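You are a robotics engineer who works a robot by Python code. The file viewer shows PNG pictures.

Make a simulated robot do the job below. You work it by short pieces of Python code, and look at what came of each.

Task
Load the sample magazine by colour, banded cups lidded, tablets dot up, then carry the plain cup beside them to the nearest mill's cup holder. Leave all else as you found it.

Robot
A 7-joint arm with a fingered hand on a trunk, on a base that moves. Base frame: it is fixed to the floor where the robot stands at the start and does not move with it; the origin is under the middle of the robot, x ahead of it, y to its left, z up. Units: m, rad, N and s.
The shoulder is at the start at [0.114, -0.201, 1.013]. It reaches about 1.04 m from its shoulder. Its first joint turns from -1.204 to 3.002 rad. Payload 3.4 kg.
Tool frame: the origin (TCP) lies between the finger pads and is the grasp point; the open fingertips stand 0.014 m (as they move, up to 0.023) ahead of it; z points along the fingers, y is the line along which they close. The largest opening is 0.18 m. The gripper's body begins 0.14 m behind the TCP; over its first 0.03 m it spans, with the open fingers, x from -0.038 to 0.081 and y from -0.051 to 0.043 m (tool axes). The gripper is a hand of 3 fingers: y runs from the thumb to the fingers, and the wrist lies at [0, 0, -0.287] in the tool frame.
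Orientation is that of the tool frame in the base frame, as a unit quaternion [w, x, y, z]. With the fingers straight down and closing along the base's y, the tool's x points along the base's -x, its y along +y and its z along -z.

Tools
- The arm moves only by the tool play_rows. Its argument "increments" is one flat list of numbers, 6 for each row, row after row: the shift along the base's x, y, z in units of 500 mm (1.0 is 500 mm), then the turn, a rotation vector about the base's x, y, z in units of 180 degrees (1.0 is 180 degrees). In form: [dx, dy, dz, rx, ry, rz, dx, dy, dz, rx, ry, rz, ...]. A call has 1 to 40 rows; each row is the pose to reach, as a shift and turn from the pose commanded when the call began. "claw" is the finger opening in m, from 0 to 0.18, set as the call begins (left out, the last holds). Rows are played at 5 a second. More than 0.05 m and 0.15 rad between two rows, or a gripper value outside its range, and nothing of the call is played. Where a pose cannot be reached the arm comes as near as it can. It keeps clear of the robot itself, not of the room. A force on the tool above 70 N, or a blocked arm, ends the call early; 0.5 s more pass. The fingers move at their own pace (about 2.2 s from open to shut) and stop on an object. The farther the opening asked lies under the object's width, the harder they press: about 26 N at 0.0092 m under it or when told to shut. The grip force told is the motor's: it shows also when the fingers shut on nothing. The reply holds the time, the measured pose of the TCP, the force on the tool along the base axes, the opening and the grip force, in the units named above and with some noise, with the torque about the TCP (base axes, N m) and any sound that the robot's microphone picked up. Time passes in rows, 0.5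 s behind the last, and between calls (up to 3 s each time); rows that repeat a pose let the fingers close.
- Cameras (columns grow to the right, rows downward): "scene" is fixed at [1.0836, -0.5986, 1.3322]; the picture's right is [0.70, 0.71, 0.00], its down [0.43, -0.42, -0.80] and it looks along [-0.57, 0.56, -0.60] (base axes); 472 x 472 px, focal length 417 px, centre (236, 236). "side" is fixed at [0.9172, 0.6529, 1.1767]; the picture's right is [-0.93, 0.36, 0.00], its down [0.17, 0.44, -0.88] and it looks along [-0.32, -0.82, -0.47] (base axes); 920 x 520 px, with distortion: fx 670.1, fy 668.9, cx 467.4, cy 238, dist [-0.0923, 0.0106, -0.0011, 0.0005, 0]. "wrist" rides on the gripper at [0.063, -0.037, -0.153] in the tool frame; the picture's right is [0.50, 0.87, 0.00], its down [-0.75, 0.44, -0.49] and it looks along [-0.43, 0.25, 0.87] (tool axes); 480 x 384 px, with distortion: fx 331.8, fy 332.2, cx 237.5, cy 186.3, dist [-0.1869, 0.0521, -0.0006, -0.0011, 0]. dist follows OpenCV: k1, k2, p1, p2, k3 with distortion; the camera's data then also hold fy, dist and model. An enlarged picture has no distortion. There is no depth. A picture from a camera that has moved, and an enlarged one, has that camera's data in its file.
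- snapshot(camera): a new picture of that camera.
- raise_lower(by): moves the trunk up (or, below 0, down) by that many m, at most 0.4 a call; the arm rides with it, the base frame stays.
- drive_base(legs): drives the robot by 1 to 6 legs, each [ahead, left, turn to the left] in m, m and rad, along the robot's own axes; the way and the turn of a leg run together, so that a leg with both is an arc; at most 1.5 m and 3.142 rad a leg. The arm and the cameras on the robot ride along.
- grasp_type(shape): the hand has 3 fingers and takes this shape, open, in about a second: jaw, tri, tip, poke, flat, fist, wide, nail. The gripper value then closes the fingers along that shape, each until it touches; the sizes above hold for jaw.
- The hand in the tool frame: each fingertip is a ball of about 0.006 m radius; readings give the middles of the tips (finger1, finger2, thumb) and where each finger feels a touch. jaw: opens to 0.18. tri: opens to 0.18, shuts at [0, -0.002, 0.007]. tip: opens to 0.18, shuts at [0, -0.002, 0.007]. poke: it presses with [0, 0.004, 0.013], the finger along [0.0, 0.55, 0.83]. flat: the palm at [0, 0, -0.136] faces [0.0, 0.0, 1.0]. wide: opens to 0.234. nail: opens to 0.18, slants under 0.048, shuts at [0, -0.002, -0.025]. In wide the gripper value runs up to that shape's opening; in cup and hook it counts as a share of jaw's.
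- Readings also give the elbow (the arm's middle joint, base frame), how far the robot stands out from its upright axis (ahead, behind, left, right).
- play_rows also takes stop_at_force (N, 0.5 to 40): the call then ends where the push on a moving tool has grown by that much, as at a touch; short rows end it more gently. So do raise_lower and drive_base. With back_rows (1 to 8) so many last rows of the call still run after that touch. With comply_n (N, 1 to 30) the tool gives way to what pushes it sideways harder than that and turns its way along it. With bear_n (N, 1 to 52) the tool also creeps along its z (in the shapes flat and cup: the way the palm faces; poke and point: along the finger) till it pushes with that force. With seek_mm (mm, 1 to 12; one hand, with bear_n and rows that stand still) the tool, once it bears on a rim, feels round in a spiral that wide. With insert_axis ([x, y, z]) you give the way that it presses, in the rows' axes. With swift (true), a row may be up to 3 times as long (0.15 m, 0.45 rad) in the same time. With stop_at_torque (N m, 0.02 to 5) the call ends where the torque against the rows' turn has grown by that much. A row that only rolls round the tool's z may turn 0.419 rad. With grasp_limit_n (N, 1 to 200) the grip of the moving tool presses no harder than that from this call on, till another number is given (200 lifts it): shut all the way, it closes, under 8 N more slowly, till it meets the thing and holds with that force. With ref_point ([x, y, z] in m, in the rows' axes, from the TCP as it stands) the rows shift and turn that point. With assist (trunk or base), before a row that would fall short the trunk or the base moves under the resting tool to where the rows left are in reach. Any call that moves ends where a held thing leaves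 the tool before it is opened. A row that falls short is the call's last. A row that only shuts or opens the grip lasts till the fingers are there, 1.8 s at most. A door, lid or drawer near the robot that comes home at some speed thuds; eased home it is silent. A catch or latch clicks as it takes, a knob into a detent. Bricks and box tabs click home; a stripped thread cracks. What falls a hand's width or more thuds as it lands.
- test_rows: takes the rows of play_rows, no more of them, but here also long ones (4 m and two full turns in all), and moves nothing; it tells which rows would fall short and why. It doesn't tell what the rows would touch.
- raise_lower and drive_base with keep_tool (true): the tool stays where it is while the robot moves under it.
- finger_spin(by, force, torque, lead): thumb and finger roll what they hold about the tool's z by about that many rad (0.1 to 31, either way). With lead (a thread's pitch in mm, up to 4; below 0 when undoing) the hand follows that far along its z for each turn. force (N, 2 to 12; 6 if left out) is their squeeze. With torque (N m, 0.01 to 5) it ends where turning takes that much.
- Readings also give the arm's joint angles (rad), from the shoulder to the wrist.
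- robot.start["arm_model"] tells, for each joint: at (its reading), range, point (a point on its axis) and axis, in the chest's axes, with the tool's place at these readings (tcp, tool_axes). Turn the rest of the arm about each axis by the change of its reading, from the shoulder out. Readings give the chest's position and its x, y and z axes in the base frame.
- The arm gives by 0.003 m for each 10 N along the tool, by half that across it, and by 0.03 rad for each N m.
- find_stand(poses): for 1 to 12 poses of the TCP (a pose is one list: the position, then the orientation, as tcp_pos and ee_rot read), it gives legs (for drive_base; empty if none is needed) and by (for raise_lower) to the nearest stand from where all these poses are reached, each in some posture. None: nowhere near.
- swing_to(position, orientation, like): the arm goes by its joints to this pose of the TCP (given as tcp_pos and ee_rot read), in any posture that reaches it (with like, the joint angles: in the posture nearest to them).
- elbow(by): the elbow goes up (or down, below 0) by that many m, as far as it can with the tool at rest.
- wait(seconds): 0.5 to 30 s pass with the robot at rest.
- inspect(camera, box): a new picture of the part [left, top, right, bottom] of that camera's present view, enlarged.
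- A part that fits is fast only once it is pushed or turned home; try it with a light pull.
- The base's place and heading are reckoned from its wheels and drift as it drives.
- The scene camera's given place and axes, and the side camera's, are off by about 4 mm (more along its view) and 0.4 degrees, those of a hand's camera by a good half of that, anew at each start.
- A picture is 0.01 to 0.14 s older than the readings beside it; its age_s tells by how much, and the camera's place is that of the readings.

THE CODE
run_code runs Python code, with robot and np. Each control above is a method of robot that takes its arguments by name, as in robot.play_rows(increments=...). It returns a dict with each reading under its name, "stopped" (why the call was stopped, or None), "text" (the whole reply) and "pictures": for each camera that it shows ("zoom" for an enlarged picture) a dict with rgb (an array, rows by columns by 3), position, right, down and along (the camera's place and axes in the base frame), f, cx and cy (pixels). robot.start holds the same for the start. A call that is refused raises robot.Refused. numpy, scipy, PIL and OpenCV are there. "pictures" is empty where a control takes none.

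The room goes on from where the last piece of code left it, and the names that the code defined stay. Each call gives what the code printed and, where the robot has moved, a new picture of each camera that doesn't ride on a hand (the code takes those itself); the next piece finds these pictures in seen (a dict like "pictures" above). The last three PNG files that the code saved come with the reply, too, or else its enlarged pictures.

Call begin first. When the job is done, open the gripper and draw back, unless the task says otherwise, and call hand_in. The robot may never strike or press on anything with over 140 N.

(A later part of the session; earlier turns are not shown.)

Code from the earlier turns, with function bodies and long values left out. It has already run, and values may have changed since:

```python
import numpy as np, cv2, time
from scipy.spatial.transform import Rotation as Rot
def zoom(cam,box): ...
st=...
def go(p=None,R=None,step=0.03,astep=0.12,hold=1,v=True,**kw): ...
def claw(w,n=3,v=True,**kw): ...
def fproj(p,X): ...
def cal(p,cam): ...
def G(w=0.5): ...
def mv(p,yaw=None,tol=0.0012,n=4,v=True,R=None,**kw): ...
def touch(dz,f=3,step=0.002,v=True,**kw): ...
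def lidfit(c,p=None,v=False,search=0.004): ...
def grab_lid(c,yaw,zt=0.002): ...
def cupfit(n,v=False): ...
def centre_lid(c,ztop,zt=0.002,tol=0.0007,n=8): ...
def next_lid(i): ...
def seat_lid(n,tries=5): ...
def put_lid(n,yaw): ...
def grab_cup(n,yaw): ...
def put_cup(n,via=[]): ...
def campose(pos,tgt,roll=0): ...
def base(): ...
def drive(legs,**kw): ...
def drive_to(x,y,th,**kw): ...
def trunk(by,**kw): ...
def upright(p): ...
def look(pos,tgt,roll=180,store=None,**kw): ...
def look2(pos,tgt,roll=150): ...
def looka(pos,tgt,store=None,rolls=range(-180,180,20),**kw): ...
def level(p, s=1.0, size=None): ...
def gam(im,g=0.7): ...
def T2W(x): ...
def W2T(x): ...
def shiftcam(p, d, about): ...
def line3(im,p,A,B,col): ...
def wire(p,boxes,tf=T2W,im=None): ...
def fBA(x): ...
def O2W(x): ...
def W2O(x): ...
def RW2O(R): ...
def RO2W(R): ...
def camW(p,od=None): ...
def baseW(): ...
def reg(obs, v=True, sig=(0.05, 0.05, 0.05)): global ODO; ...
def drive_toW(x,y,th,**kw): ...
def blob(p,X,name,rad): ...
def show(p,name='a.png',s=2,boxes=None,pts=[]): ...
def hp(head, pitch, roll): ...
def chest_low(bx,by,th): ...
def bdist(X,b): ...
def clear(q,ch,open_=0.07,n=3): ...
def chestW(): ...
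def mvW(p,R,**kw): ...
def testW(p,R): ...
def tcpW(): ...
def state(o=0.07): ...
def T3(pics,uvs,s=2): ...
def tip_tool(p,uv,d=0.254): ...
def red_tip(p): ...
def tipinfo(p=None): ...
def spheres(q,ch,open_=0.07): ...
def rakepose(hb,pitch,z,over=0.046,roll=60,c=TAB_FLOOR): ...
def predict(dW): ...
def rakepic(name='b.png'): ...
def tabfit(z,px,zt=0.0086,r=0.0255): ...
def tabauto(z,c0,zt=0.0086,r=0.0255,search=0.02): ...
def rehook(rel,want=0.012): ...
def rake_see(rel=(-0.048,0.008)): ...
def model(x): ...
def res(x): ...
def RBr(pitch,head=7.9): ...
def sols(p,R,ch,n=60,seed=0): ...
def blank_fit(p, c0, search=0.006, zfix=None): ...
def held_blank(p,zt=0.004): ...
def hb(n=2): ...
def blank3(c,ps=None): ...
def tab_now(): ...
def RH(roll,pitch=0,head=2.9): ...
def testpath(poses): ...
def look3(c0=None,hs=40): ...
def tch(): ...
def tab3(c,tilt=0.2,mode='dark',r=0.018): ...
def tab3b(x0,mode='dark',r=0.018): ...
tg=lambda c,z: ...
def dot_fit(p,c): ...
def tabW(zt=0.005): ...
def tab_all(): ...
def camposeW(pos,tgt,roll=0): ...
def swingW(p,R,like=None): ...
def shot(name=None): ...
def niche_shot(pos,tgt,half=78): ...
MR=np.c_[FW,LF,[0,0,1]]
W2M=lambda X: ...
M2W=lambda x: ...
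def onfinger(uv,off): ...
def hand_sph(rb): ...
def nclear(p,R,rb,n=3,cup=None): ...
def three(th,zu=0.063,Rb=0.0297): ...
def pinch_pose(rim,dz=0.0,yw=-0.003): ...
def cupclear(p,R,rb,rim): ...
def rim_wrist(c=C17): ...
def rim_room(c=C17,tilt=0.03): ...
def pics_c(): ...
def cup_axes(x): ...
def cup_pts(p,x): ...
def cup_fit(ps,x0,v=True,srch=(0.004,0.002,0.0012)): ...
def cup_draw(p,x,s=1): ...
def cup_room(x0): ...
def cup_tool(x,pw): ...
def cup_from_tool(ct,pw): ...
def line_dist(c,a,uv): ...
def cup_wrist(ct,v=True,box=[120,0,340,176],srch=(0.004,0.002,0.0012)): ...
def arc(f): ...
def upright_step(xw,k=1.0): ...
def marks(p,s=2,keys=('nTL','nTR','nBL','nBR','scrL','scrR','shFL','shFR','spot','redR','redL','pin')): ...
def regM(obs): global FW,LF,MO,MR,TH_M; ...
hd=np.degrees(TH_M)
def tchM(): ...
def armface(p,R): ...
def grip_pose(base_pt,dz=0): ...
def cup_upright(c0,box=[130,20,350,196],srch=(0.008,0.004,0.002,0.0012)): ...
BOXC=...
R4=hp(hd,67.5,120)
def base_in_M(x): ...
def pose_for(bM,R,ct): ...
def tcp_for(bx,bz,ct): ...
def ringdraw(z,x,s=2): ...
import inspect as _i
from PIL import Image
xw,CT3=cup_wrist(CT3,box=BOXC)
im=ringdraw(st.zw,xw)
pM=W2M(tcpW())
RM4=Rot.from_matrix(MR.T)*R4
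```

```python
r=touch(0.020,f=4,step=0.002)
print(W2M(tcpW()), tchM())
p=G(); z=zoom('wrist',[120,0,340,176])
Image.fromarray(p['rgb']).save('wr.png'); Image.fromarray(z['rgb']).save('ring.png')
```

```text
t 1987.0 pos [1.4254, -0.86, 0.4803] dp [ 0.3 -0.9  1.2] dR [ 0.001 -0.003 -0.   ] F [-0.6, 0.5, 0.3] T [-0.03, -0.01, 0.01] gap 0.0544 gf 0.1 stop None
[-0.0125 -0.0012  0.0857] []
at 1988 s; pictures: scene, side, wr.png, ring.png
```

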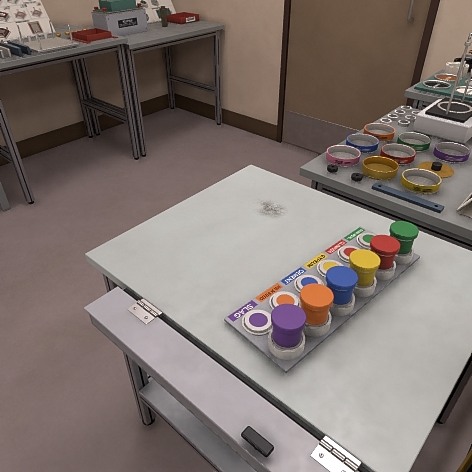

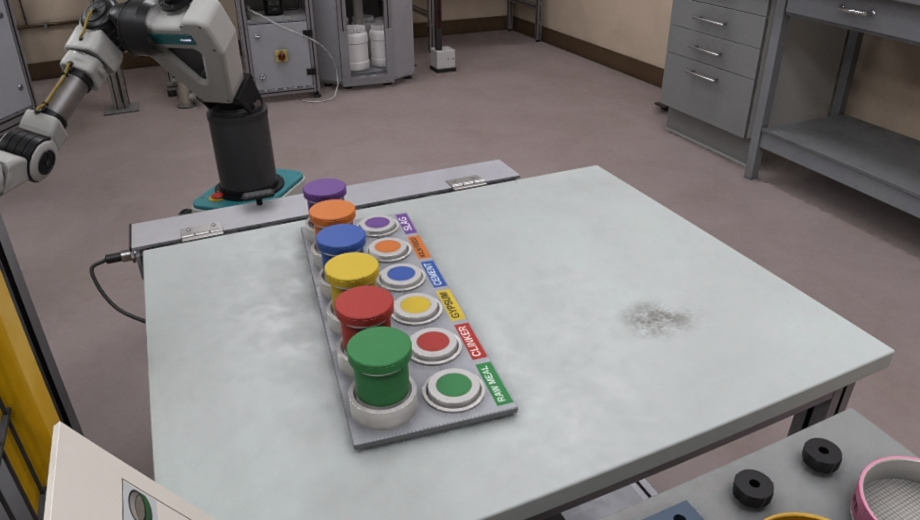

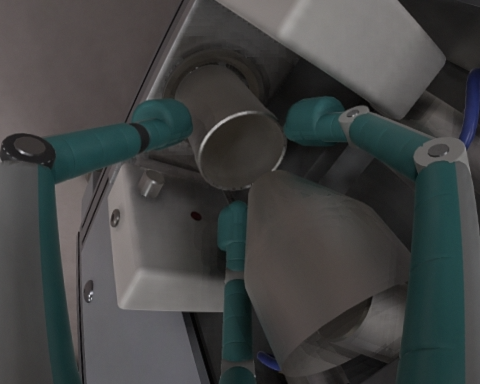

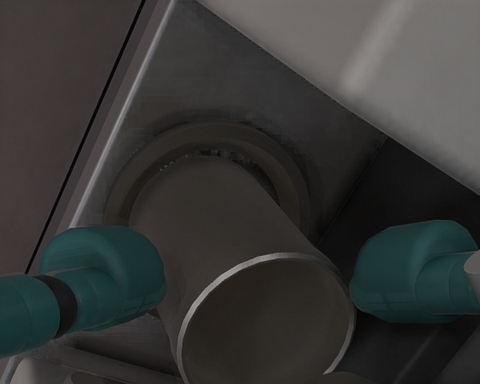

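```python
pM=W2M(tcpW())
tgt=np.array([pM[0]-0.045,0.0,0.0855])
r=go(W2O(M2W(tgt)),RW2O(R4),step=0.004,stop_at_force=3)
print(W2M(tcpW()), tchM())
p=G(); Image.fromarray(p['rgb']).save('wr.png')
if not st.r['stopped']:
    tgt=np.array([-0.14,0.0,0.0855])
    r=go(W2O(M2W(tgt)),RW2O(R4),step=0.005,stop_at_force=3)
    print(W2M(tcpW()), tchM())
    p=G(); Image.fromarray(p['rgb']).save('wr2.png')
```

```text
t 1990.8 pos [1.3926, -0.8909, 0.4796] dp [ 0.3 -0.2 -0.5] dR [ 0.    -0.005 -0.003] F [0.4, -0.2, 0.4] T [-0.03, -0.03, 0.0] gap 0.0544 gf 0.0 stop None
[-0.0576 -0.0003  0.085 ] []
t 1995.5 pos [1.3331, -0.9483, 0.4797] dp [-0.4  0.  -0.4] dR [ 0.    -0.005 -0.003] F [-0.1, 0.2, -0.1] T [-0.03, 0.0, 0.02] gap 0.0544 gf 0.1 stop None
[-0.1403  0.0003  0.0851] []
at 1996 s; pictures: scene, side, wr.png, wr2.png
```

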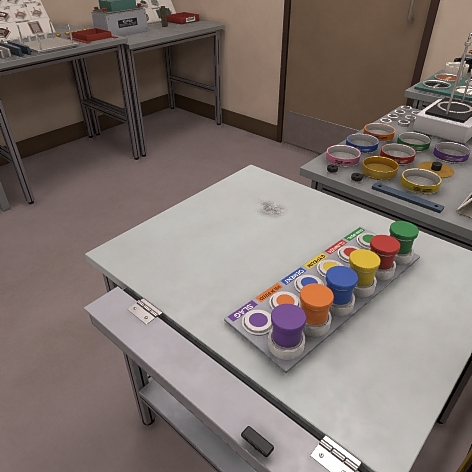

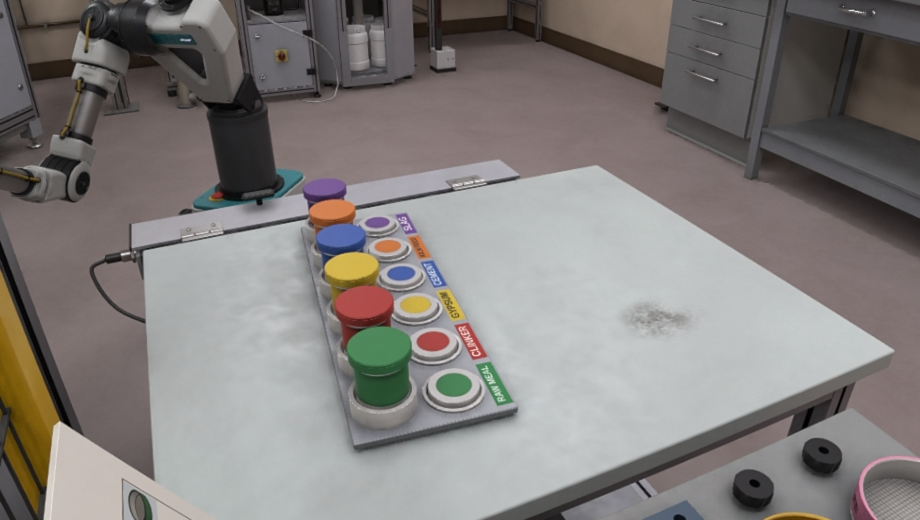

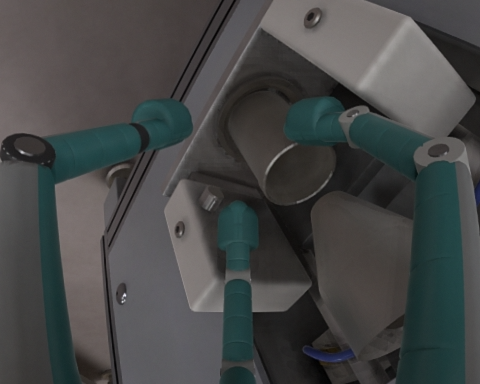

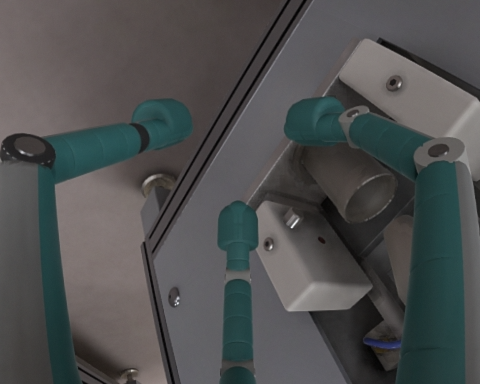

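```python
r=go(W2O(M2W(np.array([-0.20,0.0,0.0855]))),RW2O(R4),step=0.02)
r=claw(0.13,n=6)
R5=hp(hd,40,120)
r=go(W2O(M2W(np.array([-0.17,0.0,0.07]))),RW2O(R5),step=0.02,astep=0.08)
print(W2M(tcpW()), tchM())
p=G(); pw=camW(p)
u=fproj(pw,M2W(np.array([[0,0,0.035]])))[0]; print(u)
b=[int(u[0]-75),int(u[1]-60),int(u[0]+75),int(u[1]+60)]
z=zoom('wrist',b)
Image.fromarray(p['rgb']).save('wr.png'); 
Image.fromarray((255*(z['rgb']/255.)**0.6).astype(np.uint8)).resize((960,768),Image.BICUBIC).save('ring.png')
```

```text
t 1997.4 pos [1.2911, -0.9908, 0.4803] dp [ 0.5 -0.5  0.2] dR [ 0.    -0.005 -0.001] F [0.1, -1.0, -0.8] T [-0.01, 0.03, 0.0] gap 0.0544 gf 0.1 stop None
t 1999.6 pos [1.2911, -0.991, 0.4798] dp [ 0.5 -0.7 -0.3] dR [ 0.001 -0.003 -0.   ] F [0.6, -0.2, 0.2] T [0.03, 0.04, 0.0] gap 0.1309 gf 0.0 stop None
t 2001.8 pos [1.312, -0.9693, 0.465] dp [-0.1  0.   0.4] dR [-0.003 -0.002  0.001] F [-0.4, -0.4, -0.1] T [0.0, 0.0, 0.02] gap 0.131 gf 0.1 stop None
[-0.17    0.      0.0704] []
[310.7652 133.9473]
at 2002 s; pictures: scene, side, wr.png, ring.png
```

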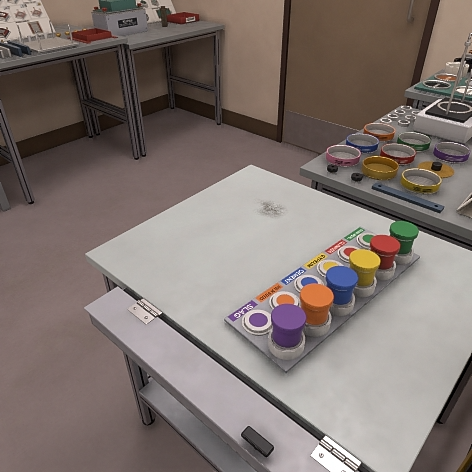

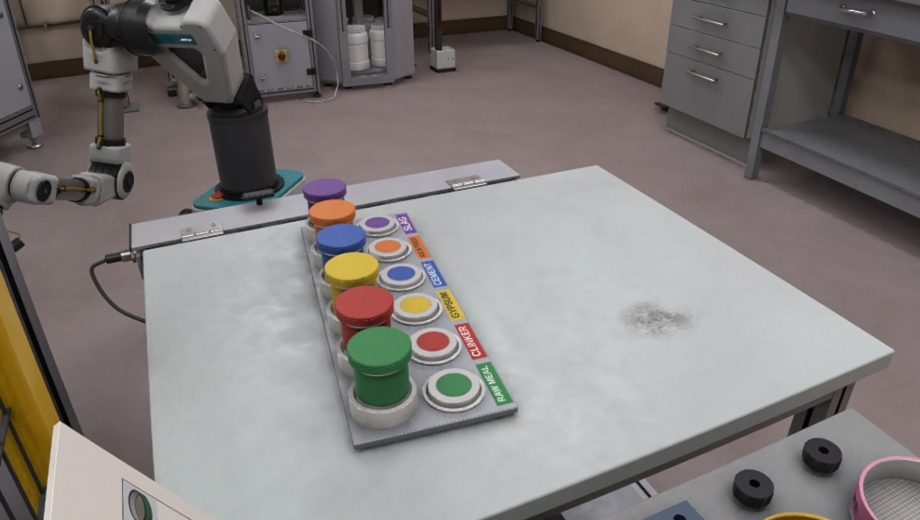

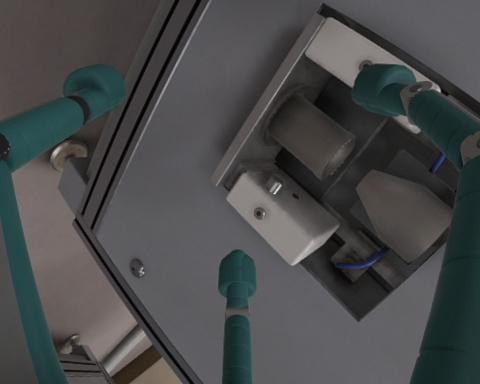

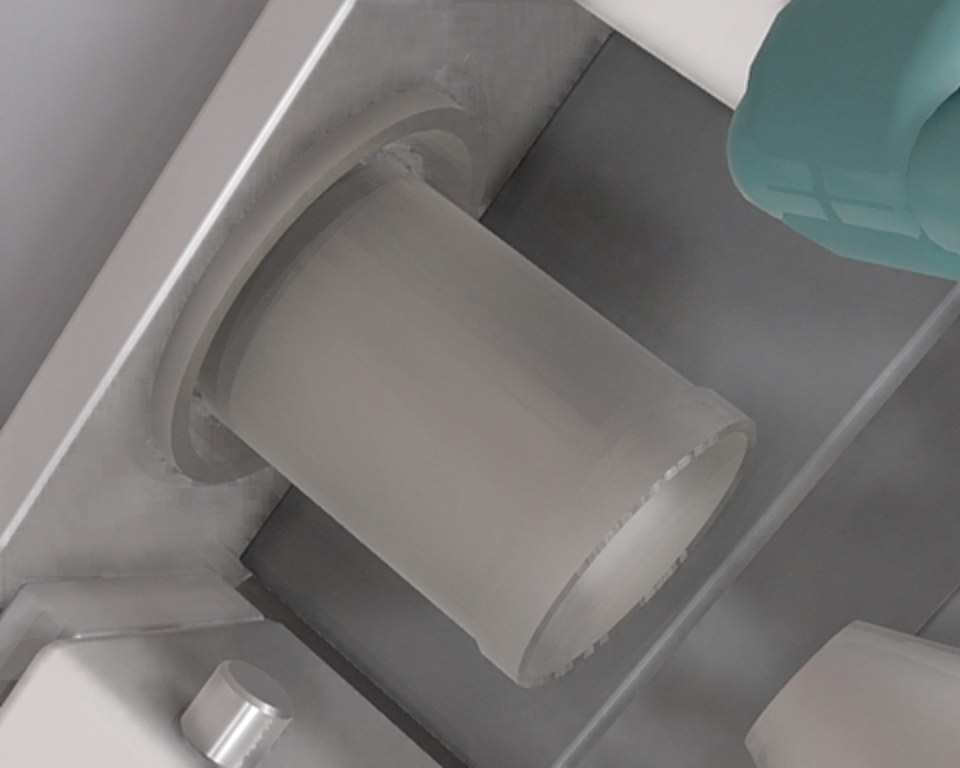

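```python
def zcup(half=(60,48)):
    p=G(); pw=camW(p)
    u=fproj(pw,M2W(np.array([[0,0,0.035]])))[0]
    b=[int(u[0]-half[0]),int(u[1]-half[1]),int(u[0]+half[0]),int(u[1]+half[1])]
    z=cal(zoom('wrist',b),'wrist'); z['tp']=p['tp']; z['tR']=p['tR']; return camW(z),p
zA,pA=zcup((70,56))
R6=hp(hd,25,120)
r=go(W2O(M2W(np.array([-0.16,0.0,0.035]))),RW2O(R6),step=0.02,astep=0.08)
zB,pB=zcup((70,56))
print(xw)
for zs in ([zA],[zB],[zA,zB]):
    x=cup_fit(zs,xw,v=True,srch=(0.004,0.002,0.0012)); b,a=base_in_M(x); print(b,a,np.degrees(np.arccos(a[2])))
Image.fromarray(np.asarray(ringdraw(zA,x)).astype(np.uint8)).save('a.png')
Image.fromarray(np.asarray(ringdraw(zB,x)).astype(np.uint8)).save('b.png')
Image.fromarray(pB['rgb']).save('wr.png')
```

```text
t 2004.5 pos [1.3195, -0.9622, 0.429] dp [ 0.3  0.1 -0.6] dR [-0.001 -0.     0.002] F [-0.4, 0.4, 0.1] T [0.0, 0.05, 0.0] gap 0.131 gf 0.0 stop None
[ 1.6185 -0.5423  0.4687  0.0099 -0.0081]
cup rim [ 1.6214 -0.541   0.4693] lean deg [2.7 2.6] [67] 0.43
[-0.0072 -0.0001  0.0029] [ 0.0647 -0.012   0.9978] 3.774617010782287
cup rim [ 1.6195 -0.5416  0.4703] lean deg [1.7 1.3] [69] 0.26
[-0.0068  0.001   0.0038] [ 0.0362 -0.0102  0.9993] 2.153291000166846
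cup rim [ 1.6199 -0.5426  0.4703] lean deg [2.2 1.6] [62, 69] 1.02
[-0.008   0.0005  0.0038] [ 0.0446 -0.0157  0.9989] 2.7107376160702312
at 2005 s; pictures: scene, side, a.png, b.png, wr.png
```

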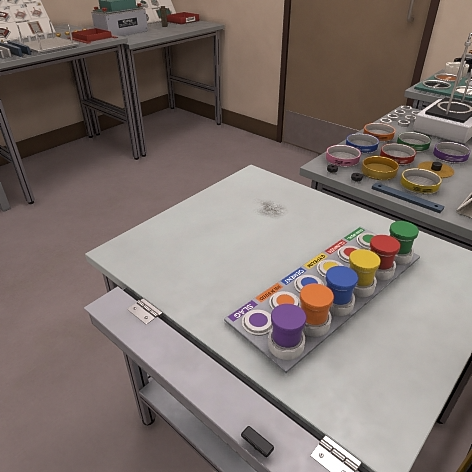

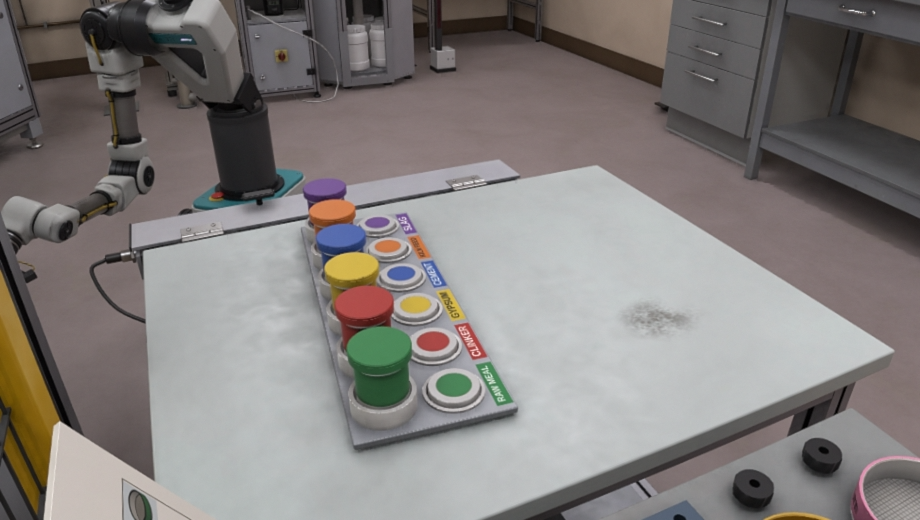

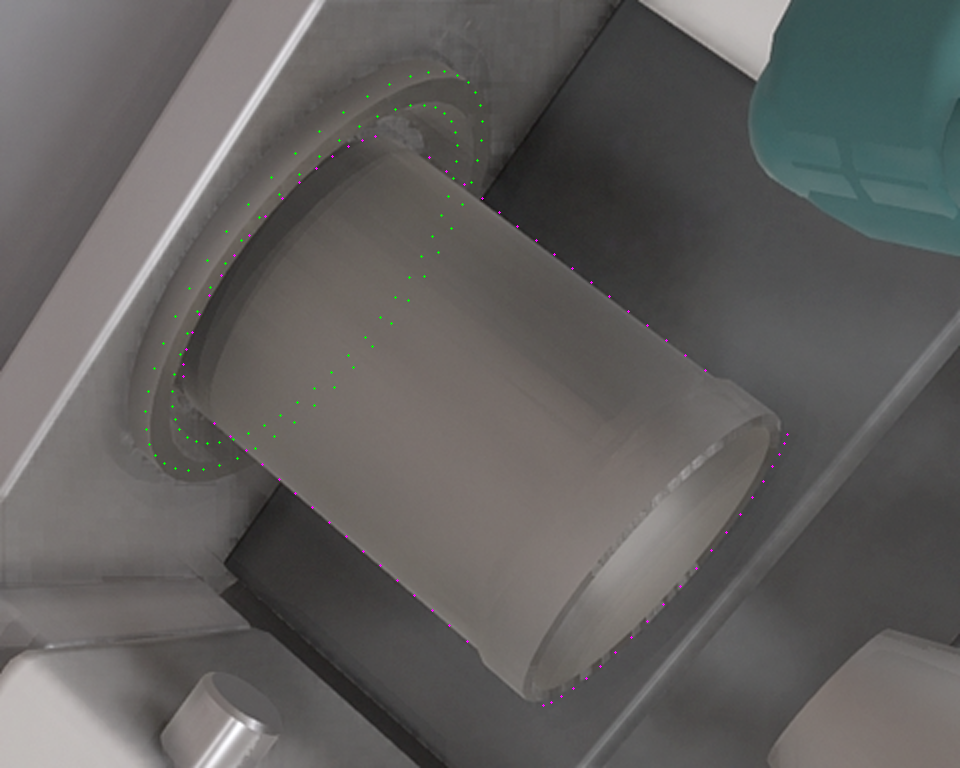

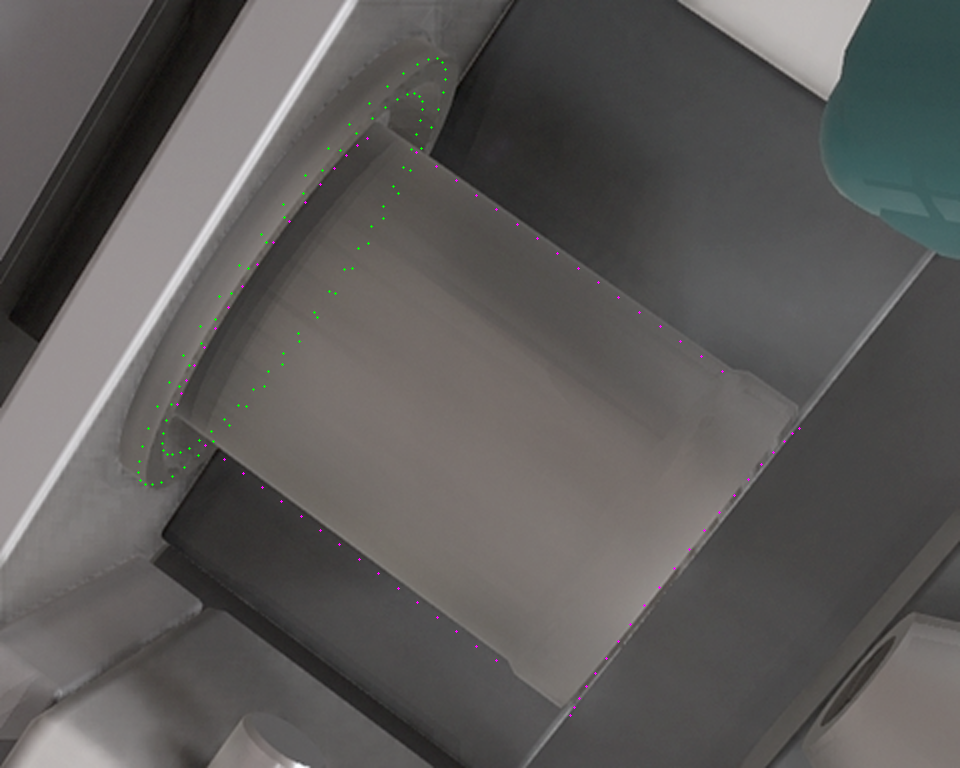

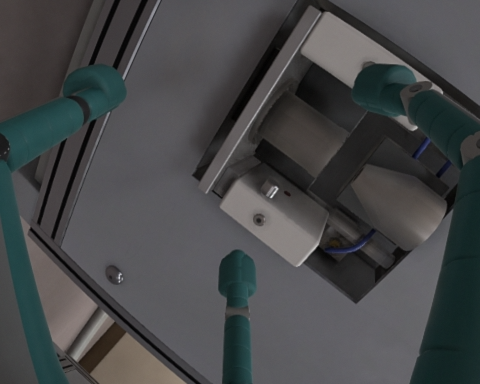

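```python
for z in (zA,zB): print(W2M(np.array(z['position'])), z['f'], z['cx'], z['cy'], z['rgb'].shape)
def big(z,name,s=3,g=0.6):
    a=z['rgb'].astype(float); lo,hi=np.percentile(a,1),np.percentile(a,90)
    a=np.clip((a-lo)/(hi-lo),0,1)**0.8*255
    im=cv2.resize(a.astype(np.uint8),None,fx=s,fy=s,interpolation=cv2.INTER_CUBIC)
    return im
th=np.linspace(0,2*np.pi,72,endpoint=False); C_=np.c_[np.cos(th),np.sin(th)]
for z,n in ((zA,'a.png'),(zB,'b.png')):
    im=big(z,n)
    Image.fromarray(im).save(n)
```

```text
[-0.312   0.0614  0.14  ] 1072.6 -8.3 370.6 (384, 480, 3)
[-0.3147  0.0622  0.0656] 1079.8 24.7 381.3 (384, 480, 3)
at 2005 s; pictures: a.png, b.png
```

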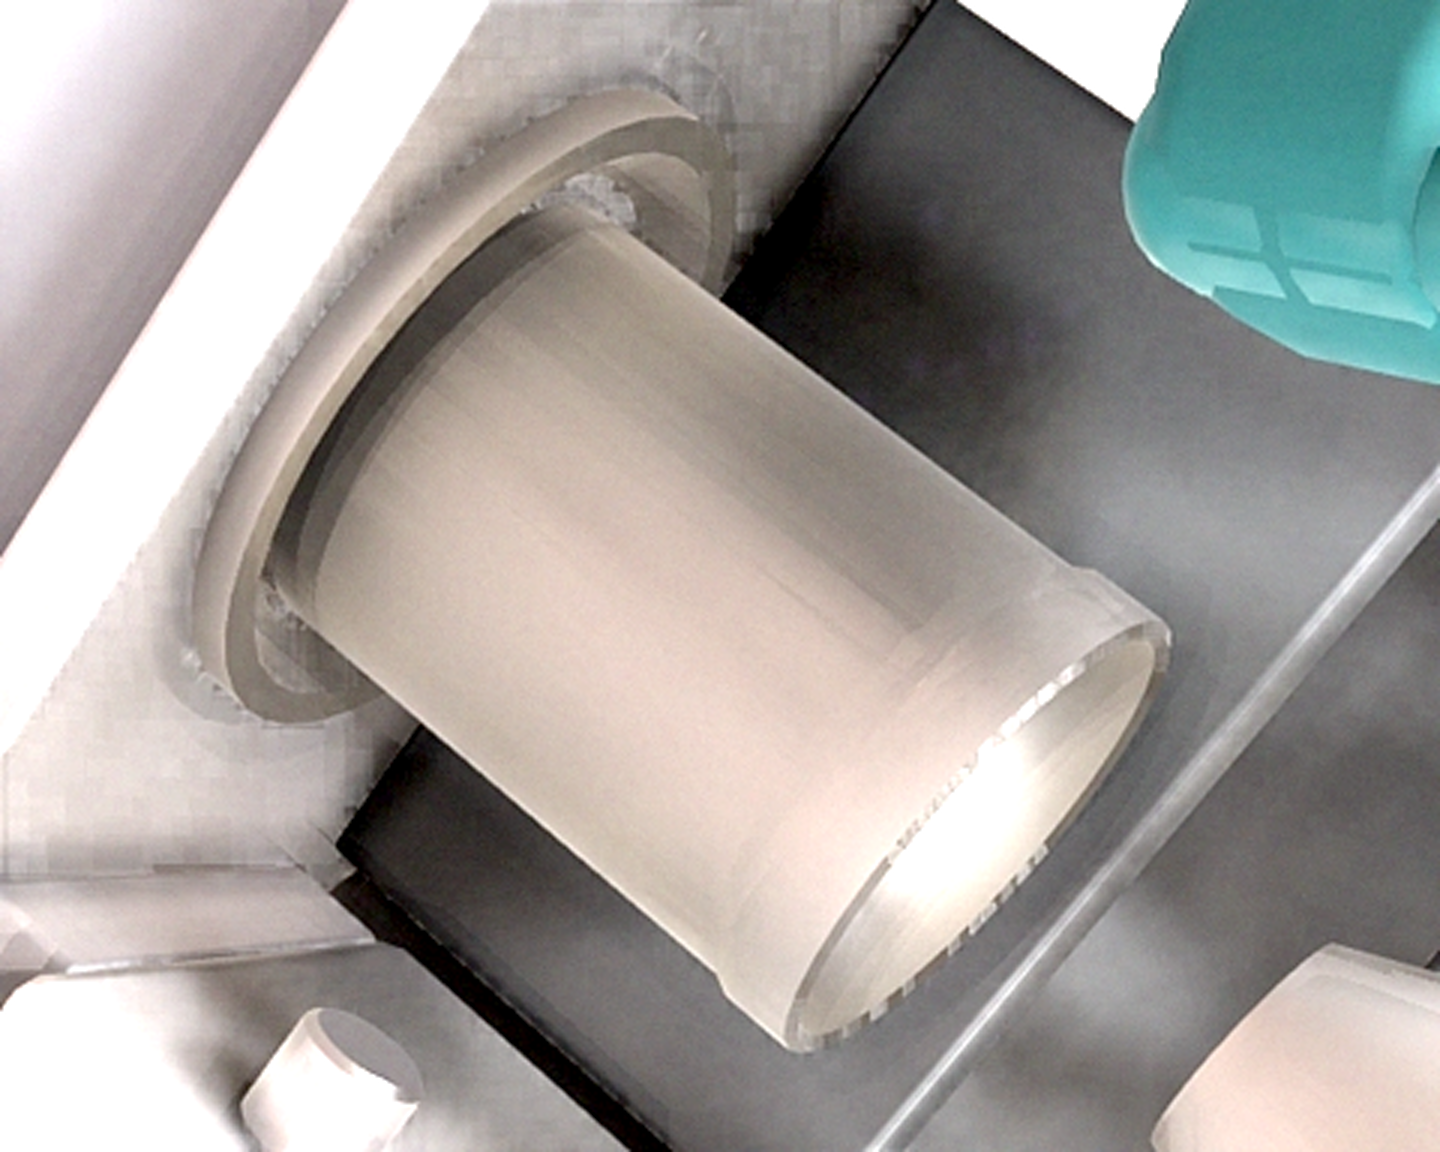

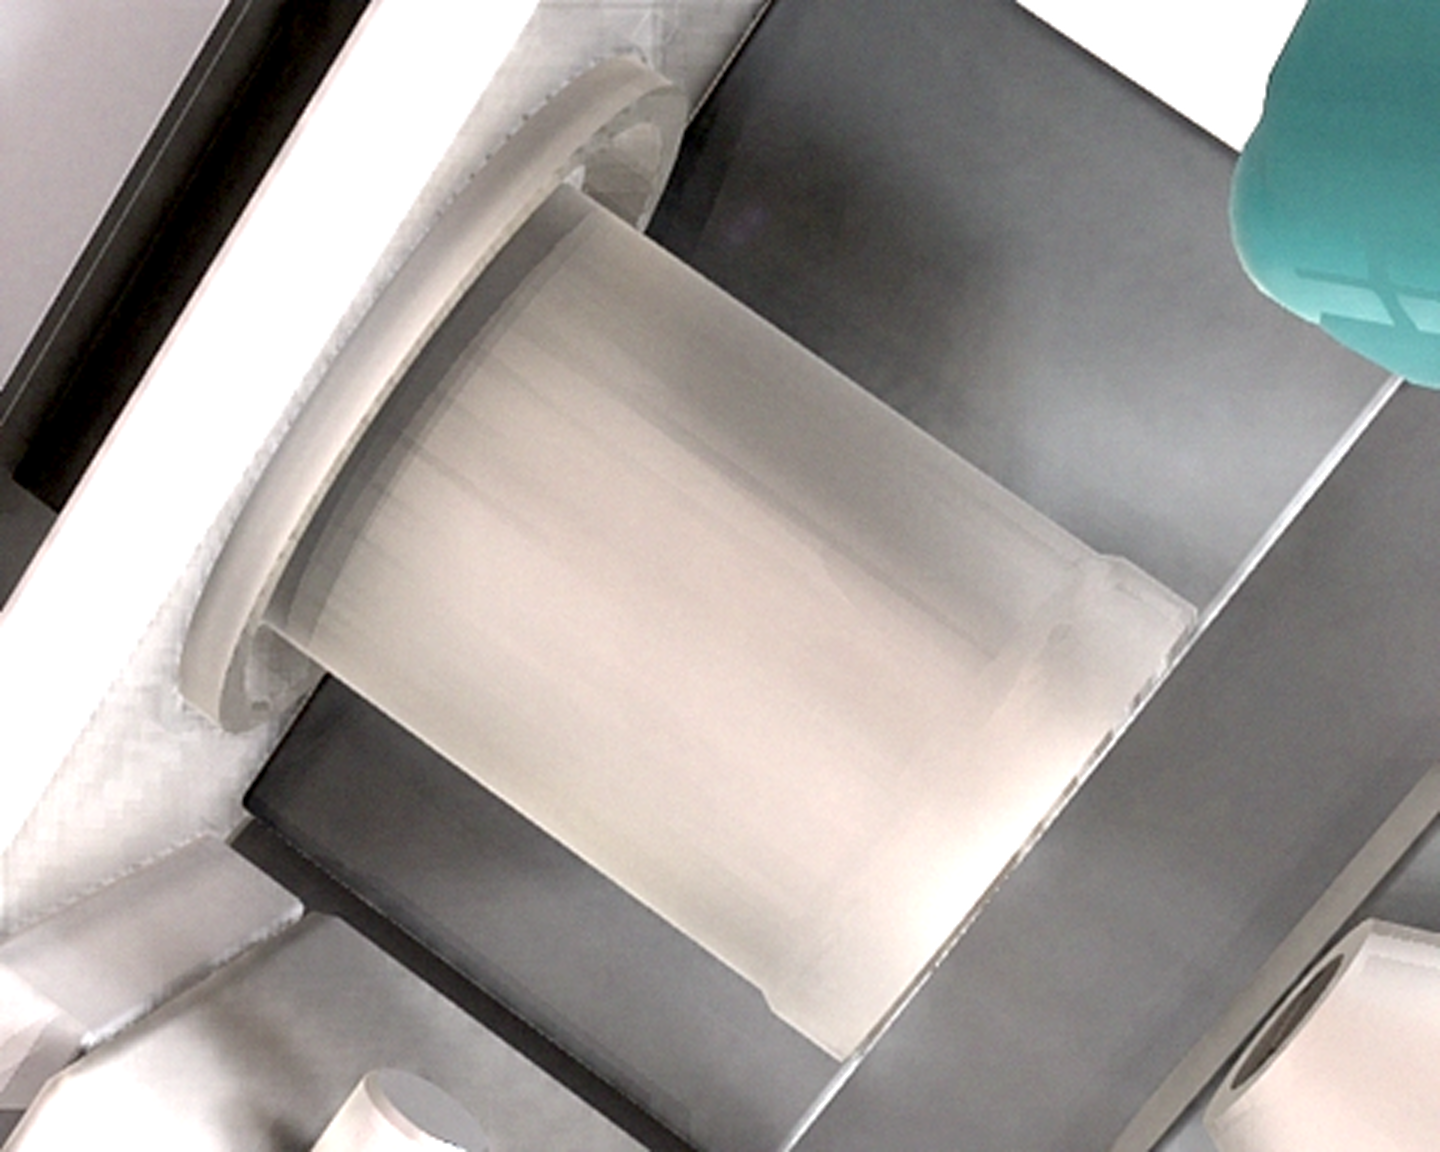

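```python
from scipy.optimize import least_squares
def rayM(z,u):
    d=np.array(z['along'])+np.array(z['right'])*(u[0]-z['cx'])/z['f']+np.array(z['down'])*(u[1]-z['cy'])/z['f']
    return W2M(np.array(z['position'])), d@MR
def cres(z,U,c,n,r):
    out=[]
    e1=np.cross(n,[0,1,0]); e1/=np.linalg.norm(e1); e2=np.cross(n,e1)
    t=np.linspace(0,2*np.pi,1440); P=c+r*(np.cos(t)[:,None]*e1+np.sin(t)[:,None]*e2)
    q=fproj(z,M2W(P))
    for u in U:
        d=np.linalg.norm(q-u,axis=1); i=min(d.argmin(),len(t)-2); tt=q[i+1]-q[i]; tt/=np.linalg.norm(tt)
        out.append((u-q[i])@np.array([-tt[1],tt[0]]))
    return np.array(out)
f3=lambda L:(np.array(L,float)+0.5)/3-0.5
rimA=f3([(1171,638),(1160,620),(1140,623),(1085,655),(1030,697),(975,755),(925,812),(880,865),(830,935),(795,1000),(784,1035),(800,1052),(840,1040),(900,998),(960,948),(1030,873),(1075,812),(1130,735),(1165,675)])
ringA=f3([(690,117),(725,160),(733,220),(722,290),(640,122),(560,160),(480,220),(400,305),(320,420),(255,545),(228,640),(232,695),(270,720),(320,720),(375,700)])
def nn(a,b): v=np.array([a,b,1.]); return v/np.linalg.norm(v)
s=least_squares(lambda x:cres(zA,ringA,np.array([x[0],x[1],0.0045]),nn(x[2],x[3]),x[4]),[0,0,0,0,0.0365],x_scale=[.001,.001,.01,.01,.001],diff_step=None); print('ring',s.x,np.degrees(s.x[2:4]),np.std(s.fun))
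for zz in (0.072,0.074):
    s=least_squares(lambda x:cres(zA,rimA,np.array([x[0],x[1],zz]),nn(x[2],x[3]),x[4]),[0,0,0,0,0.025],x_scale=[.001,.001,.01,.01,.001]); print('rim',zz,s.x,np.degrees(s.x[2:4]),np.std(s.fun))
# triangulate rim centre and ring centre from the ends of the major axes
def tri(pairs):
    A=np.zeros((3,3)); b=np.zeros(3)
    for z,u in pairs:
        o,d=rayM(z,u); d=d/np.linalg.norm(d); Q=np.eye(3)-np.outer(d,d); A+=Q; b+=Q@o
    return np.linalg.solve(A,b)
print('rim',tri([(zA,f3([(1166,628),(792,1048)]).mean(0)),(zB,f3([(1198,612),(845,1060)]).mean(0))]))
print('ring',tri([(zA,f3([(700,122),(250,712)]).mean(0)),(zB,f3([(678,88),(225,730)]).mean(0))]))
```

```text
ring [ 0.0037 -0.0013  0.0096  0.0042  0.0375] [0.5491 0.2394] 1.0270135509972884
rim 0.072 [ 0.0031 -0.002  -0.0058  0.0042  0.0266] [-0.335  0.24 ] 0.5009170016851341
rim 0.074 [-0.0062 -0.0002 -0.0058  0.0042  0.0258] [-0.335  0.24 ] 0.5009170019345802
rim [-0.0036  0.0004  0.0731]
ring [-0.0037  0.0017  0.0053]
at 2005 s; pictures: none, as the robot has not moved
```

```python
r=go(W2O(M2W(np.array([-0.26,0.0,0.05]))),RW2O(hp(hd,35,120)),step=0.02,astep=0.08)
r=robot.drive_base(legs=[[-0.15,0,0]]); print(r['stopped'], r['robot x, y, heading'])
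r=robot.play_rows(increments=[0]*6*6,claw=0.18); print(r['stopped'], r['finger_gap'], r.get('touch'))
r=robot.wait(seconds=2)
w=robot.snapshot(camera='wrist')['pictures']['wrist']
Image.fromarray((255*(w['rgb']/255.)**0.7).astype(np.uint8)).resize((960,768),Image.BICUBIC).save('wr.png')
a=robot.inspect(camera='side',box=[200,160,620,460])['pictures']['zoom']; Image.fromarray(a['rgb']).save('a.png')
b=robot.inspect(camera='scene',box=[215,185,435,405])['pictures']['zoom']; Image.fromarray(b['rgb']).resize((944,944),Image.BICUBIC).save('b.png')
```

```text
t 2007.7 pos [1.2465, -1.0323, 0.4438] dp [-1.3 -0.  -0.8] dR [-0.001  0.001 -0.001] F [1.1, 0.3, 0.1] T [0.03, -0.03, 0.0] gap 0.131 gf 0.1 stop None
None [0.4676, -1.4818, 0.755]
None 0.1791 None
at 2013 s; pictures: scene, side, wr.png, a.png, b.png
```

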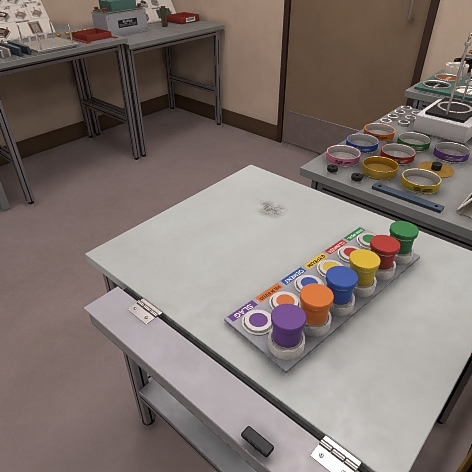

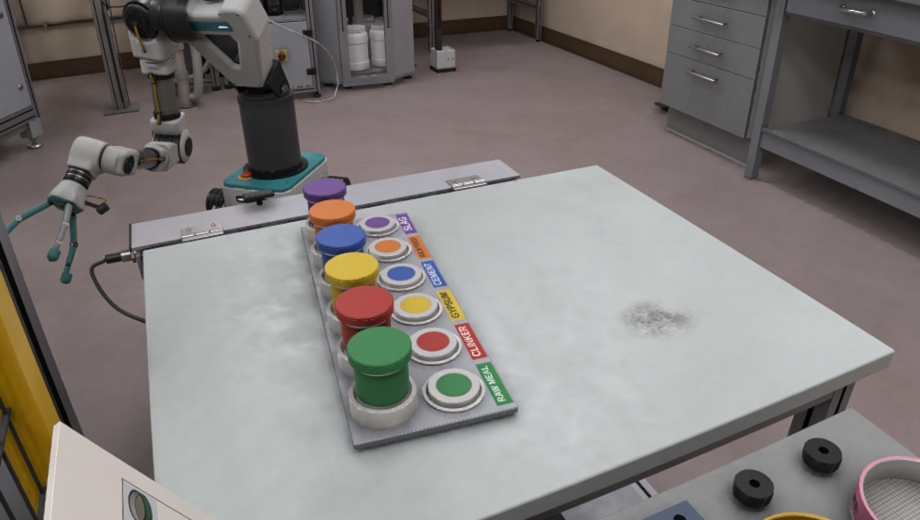

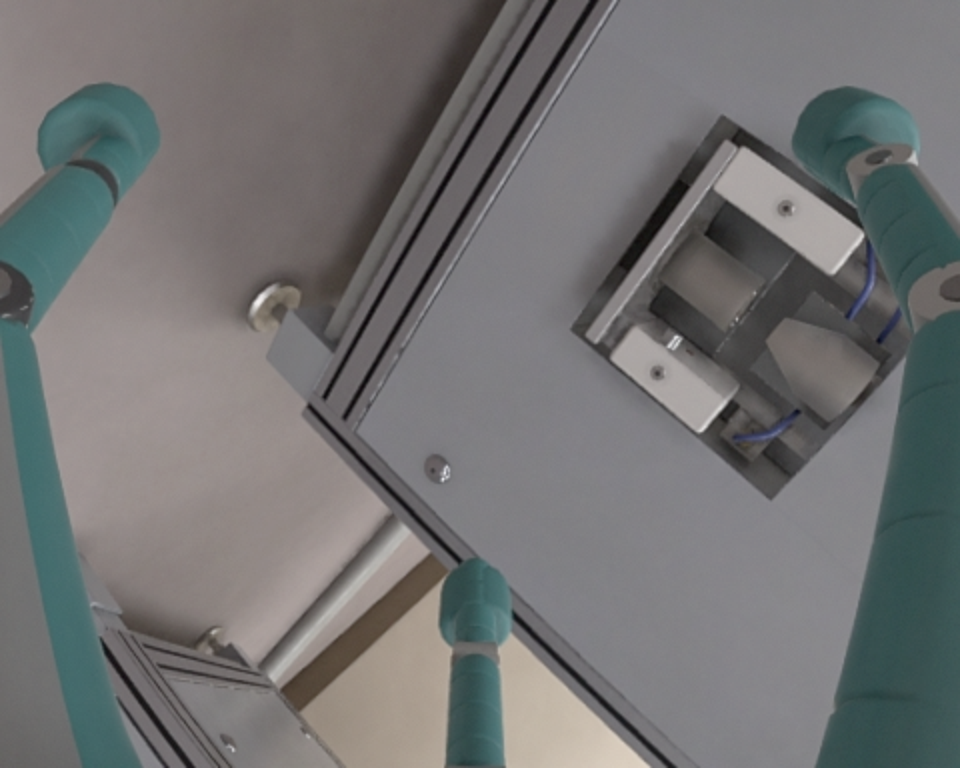

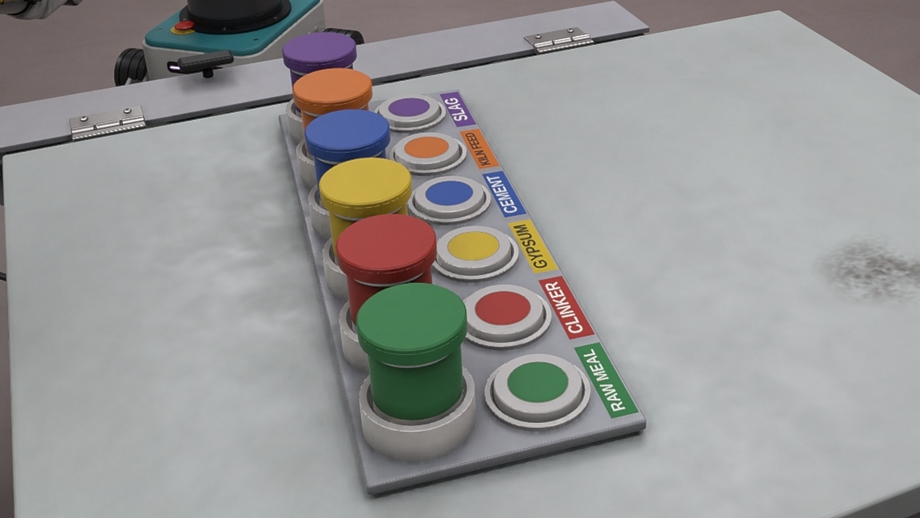

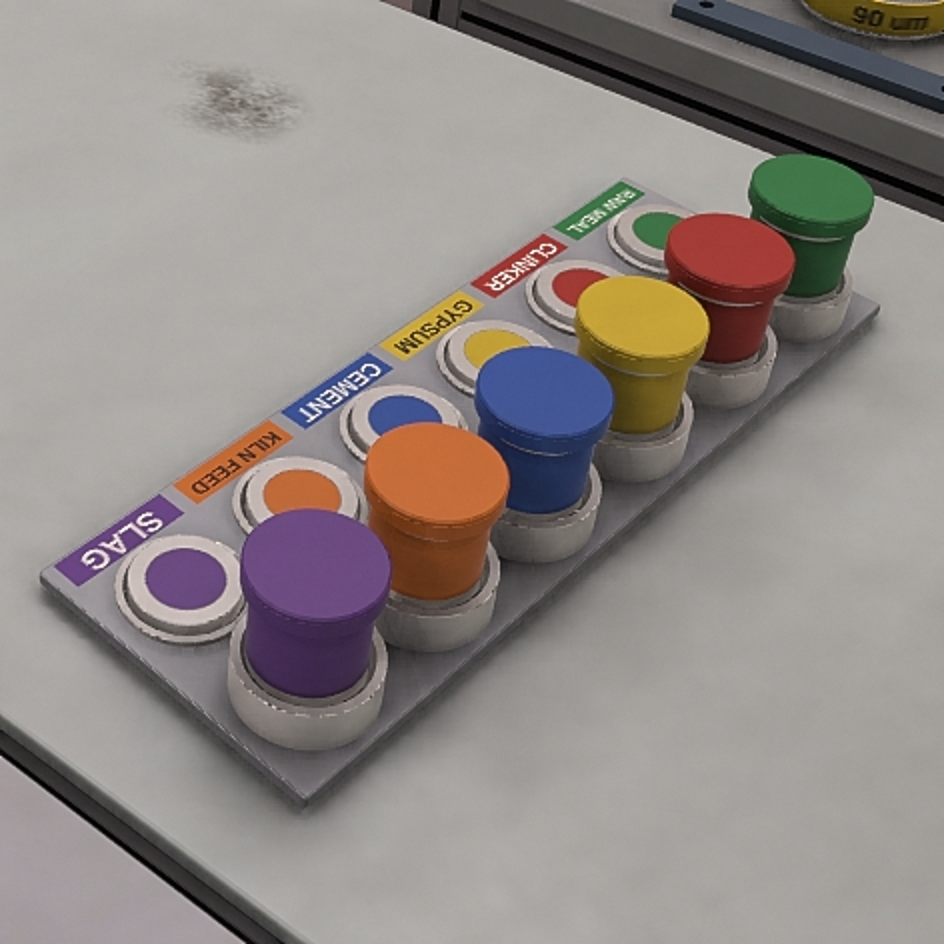

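Request:
hand_in()

```text
Handed in.
```

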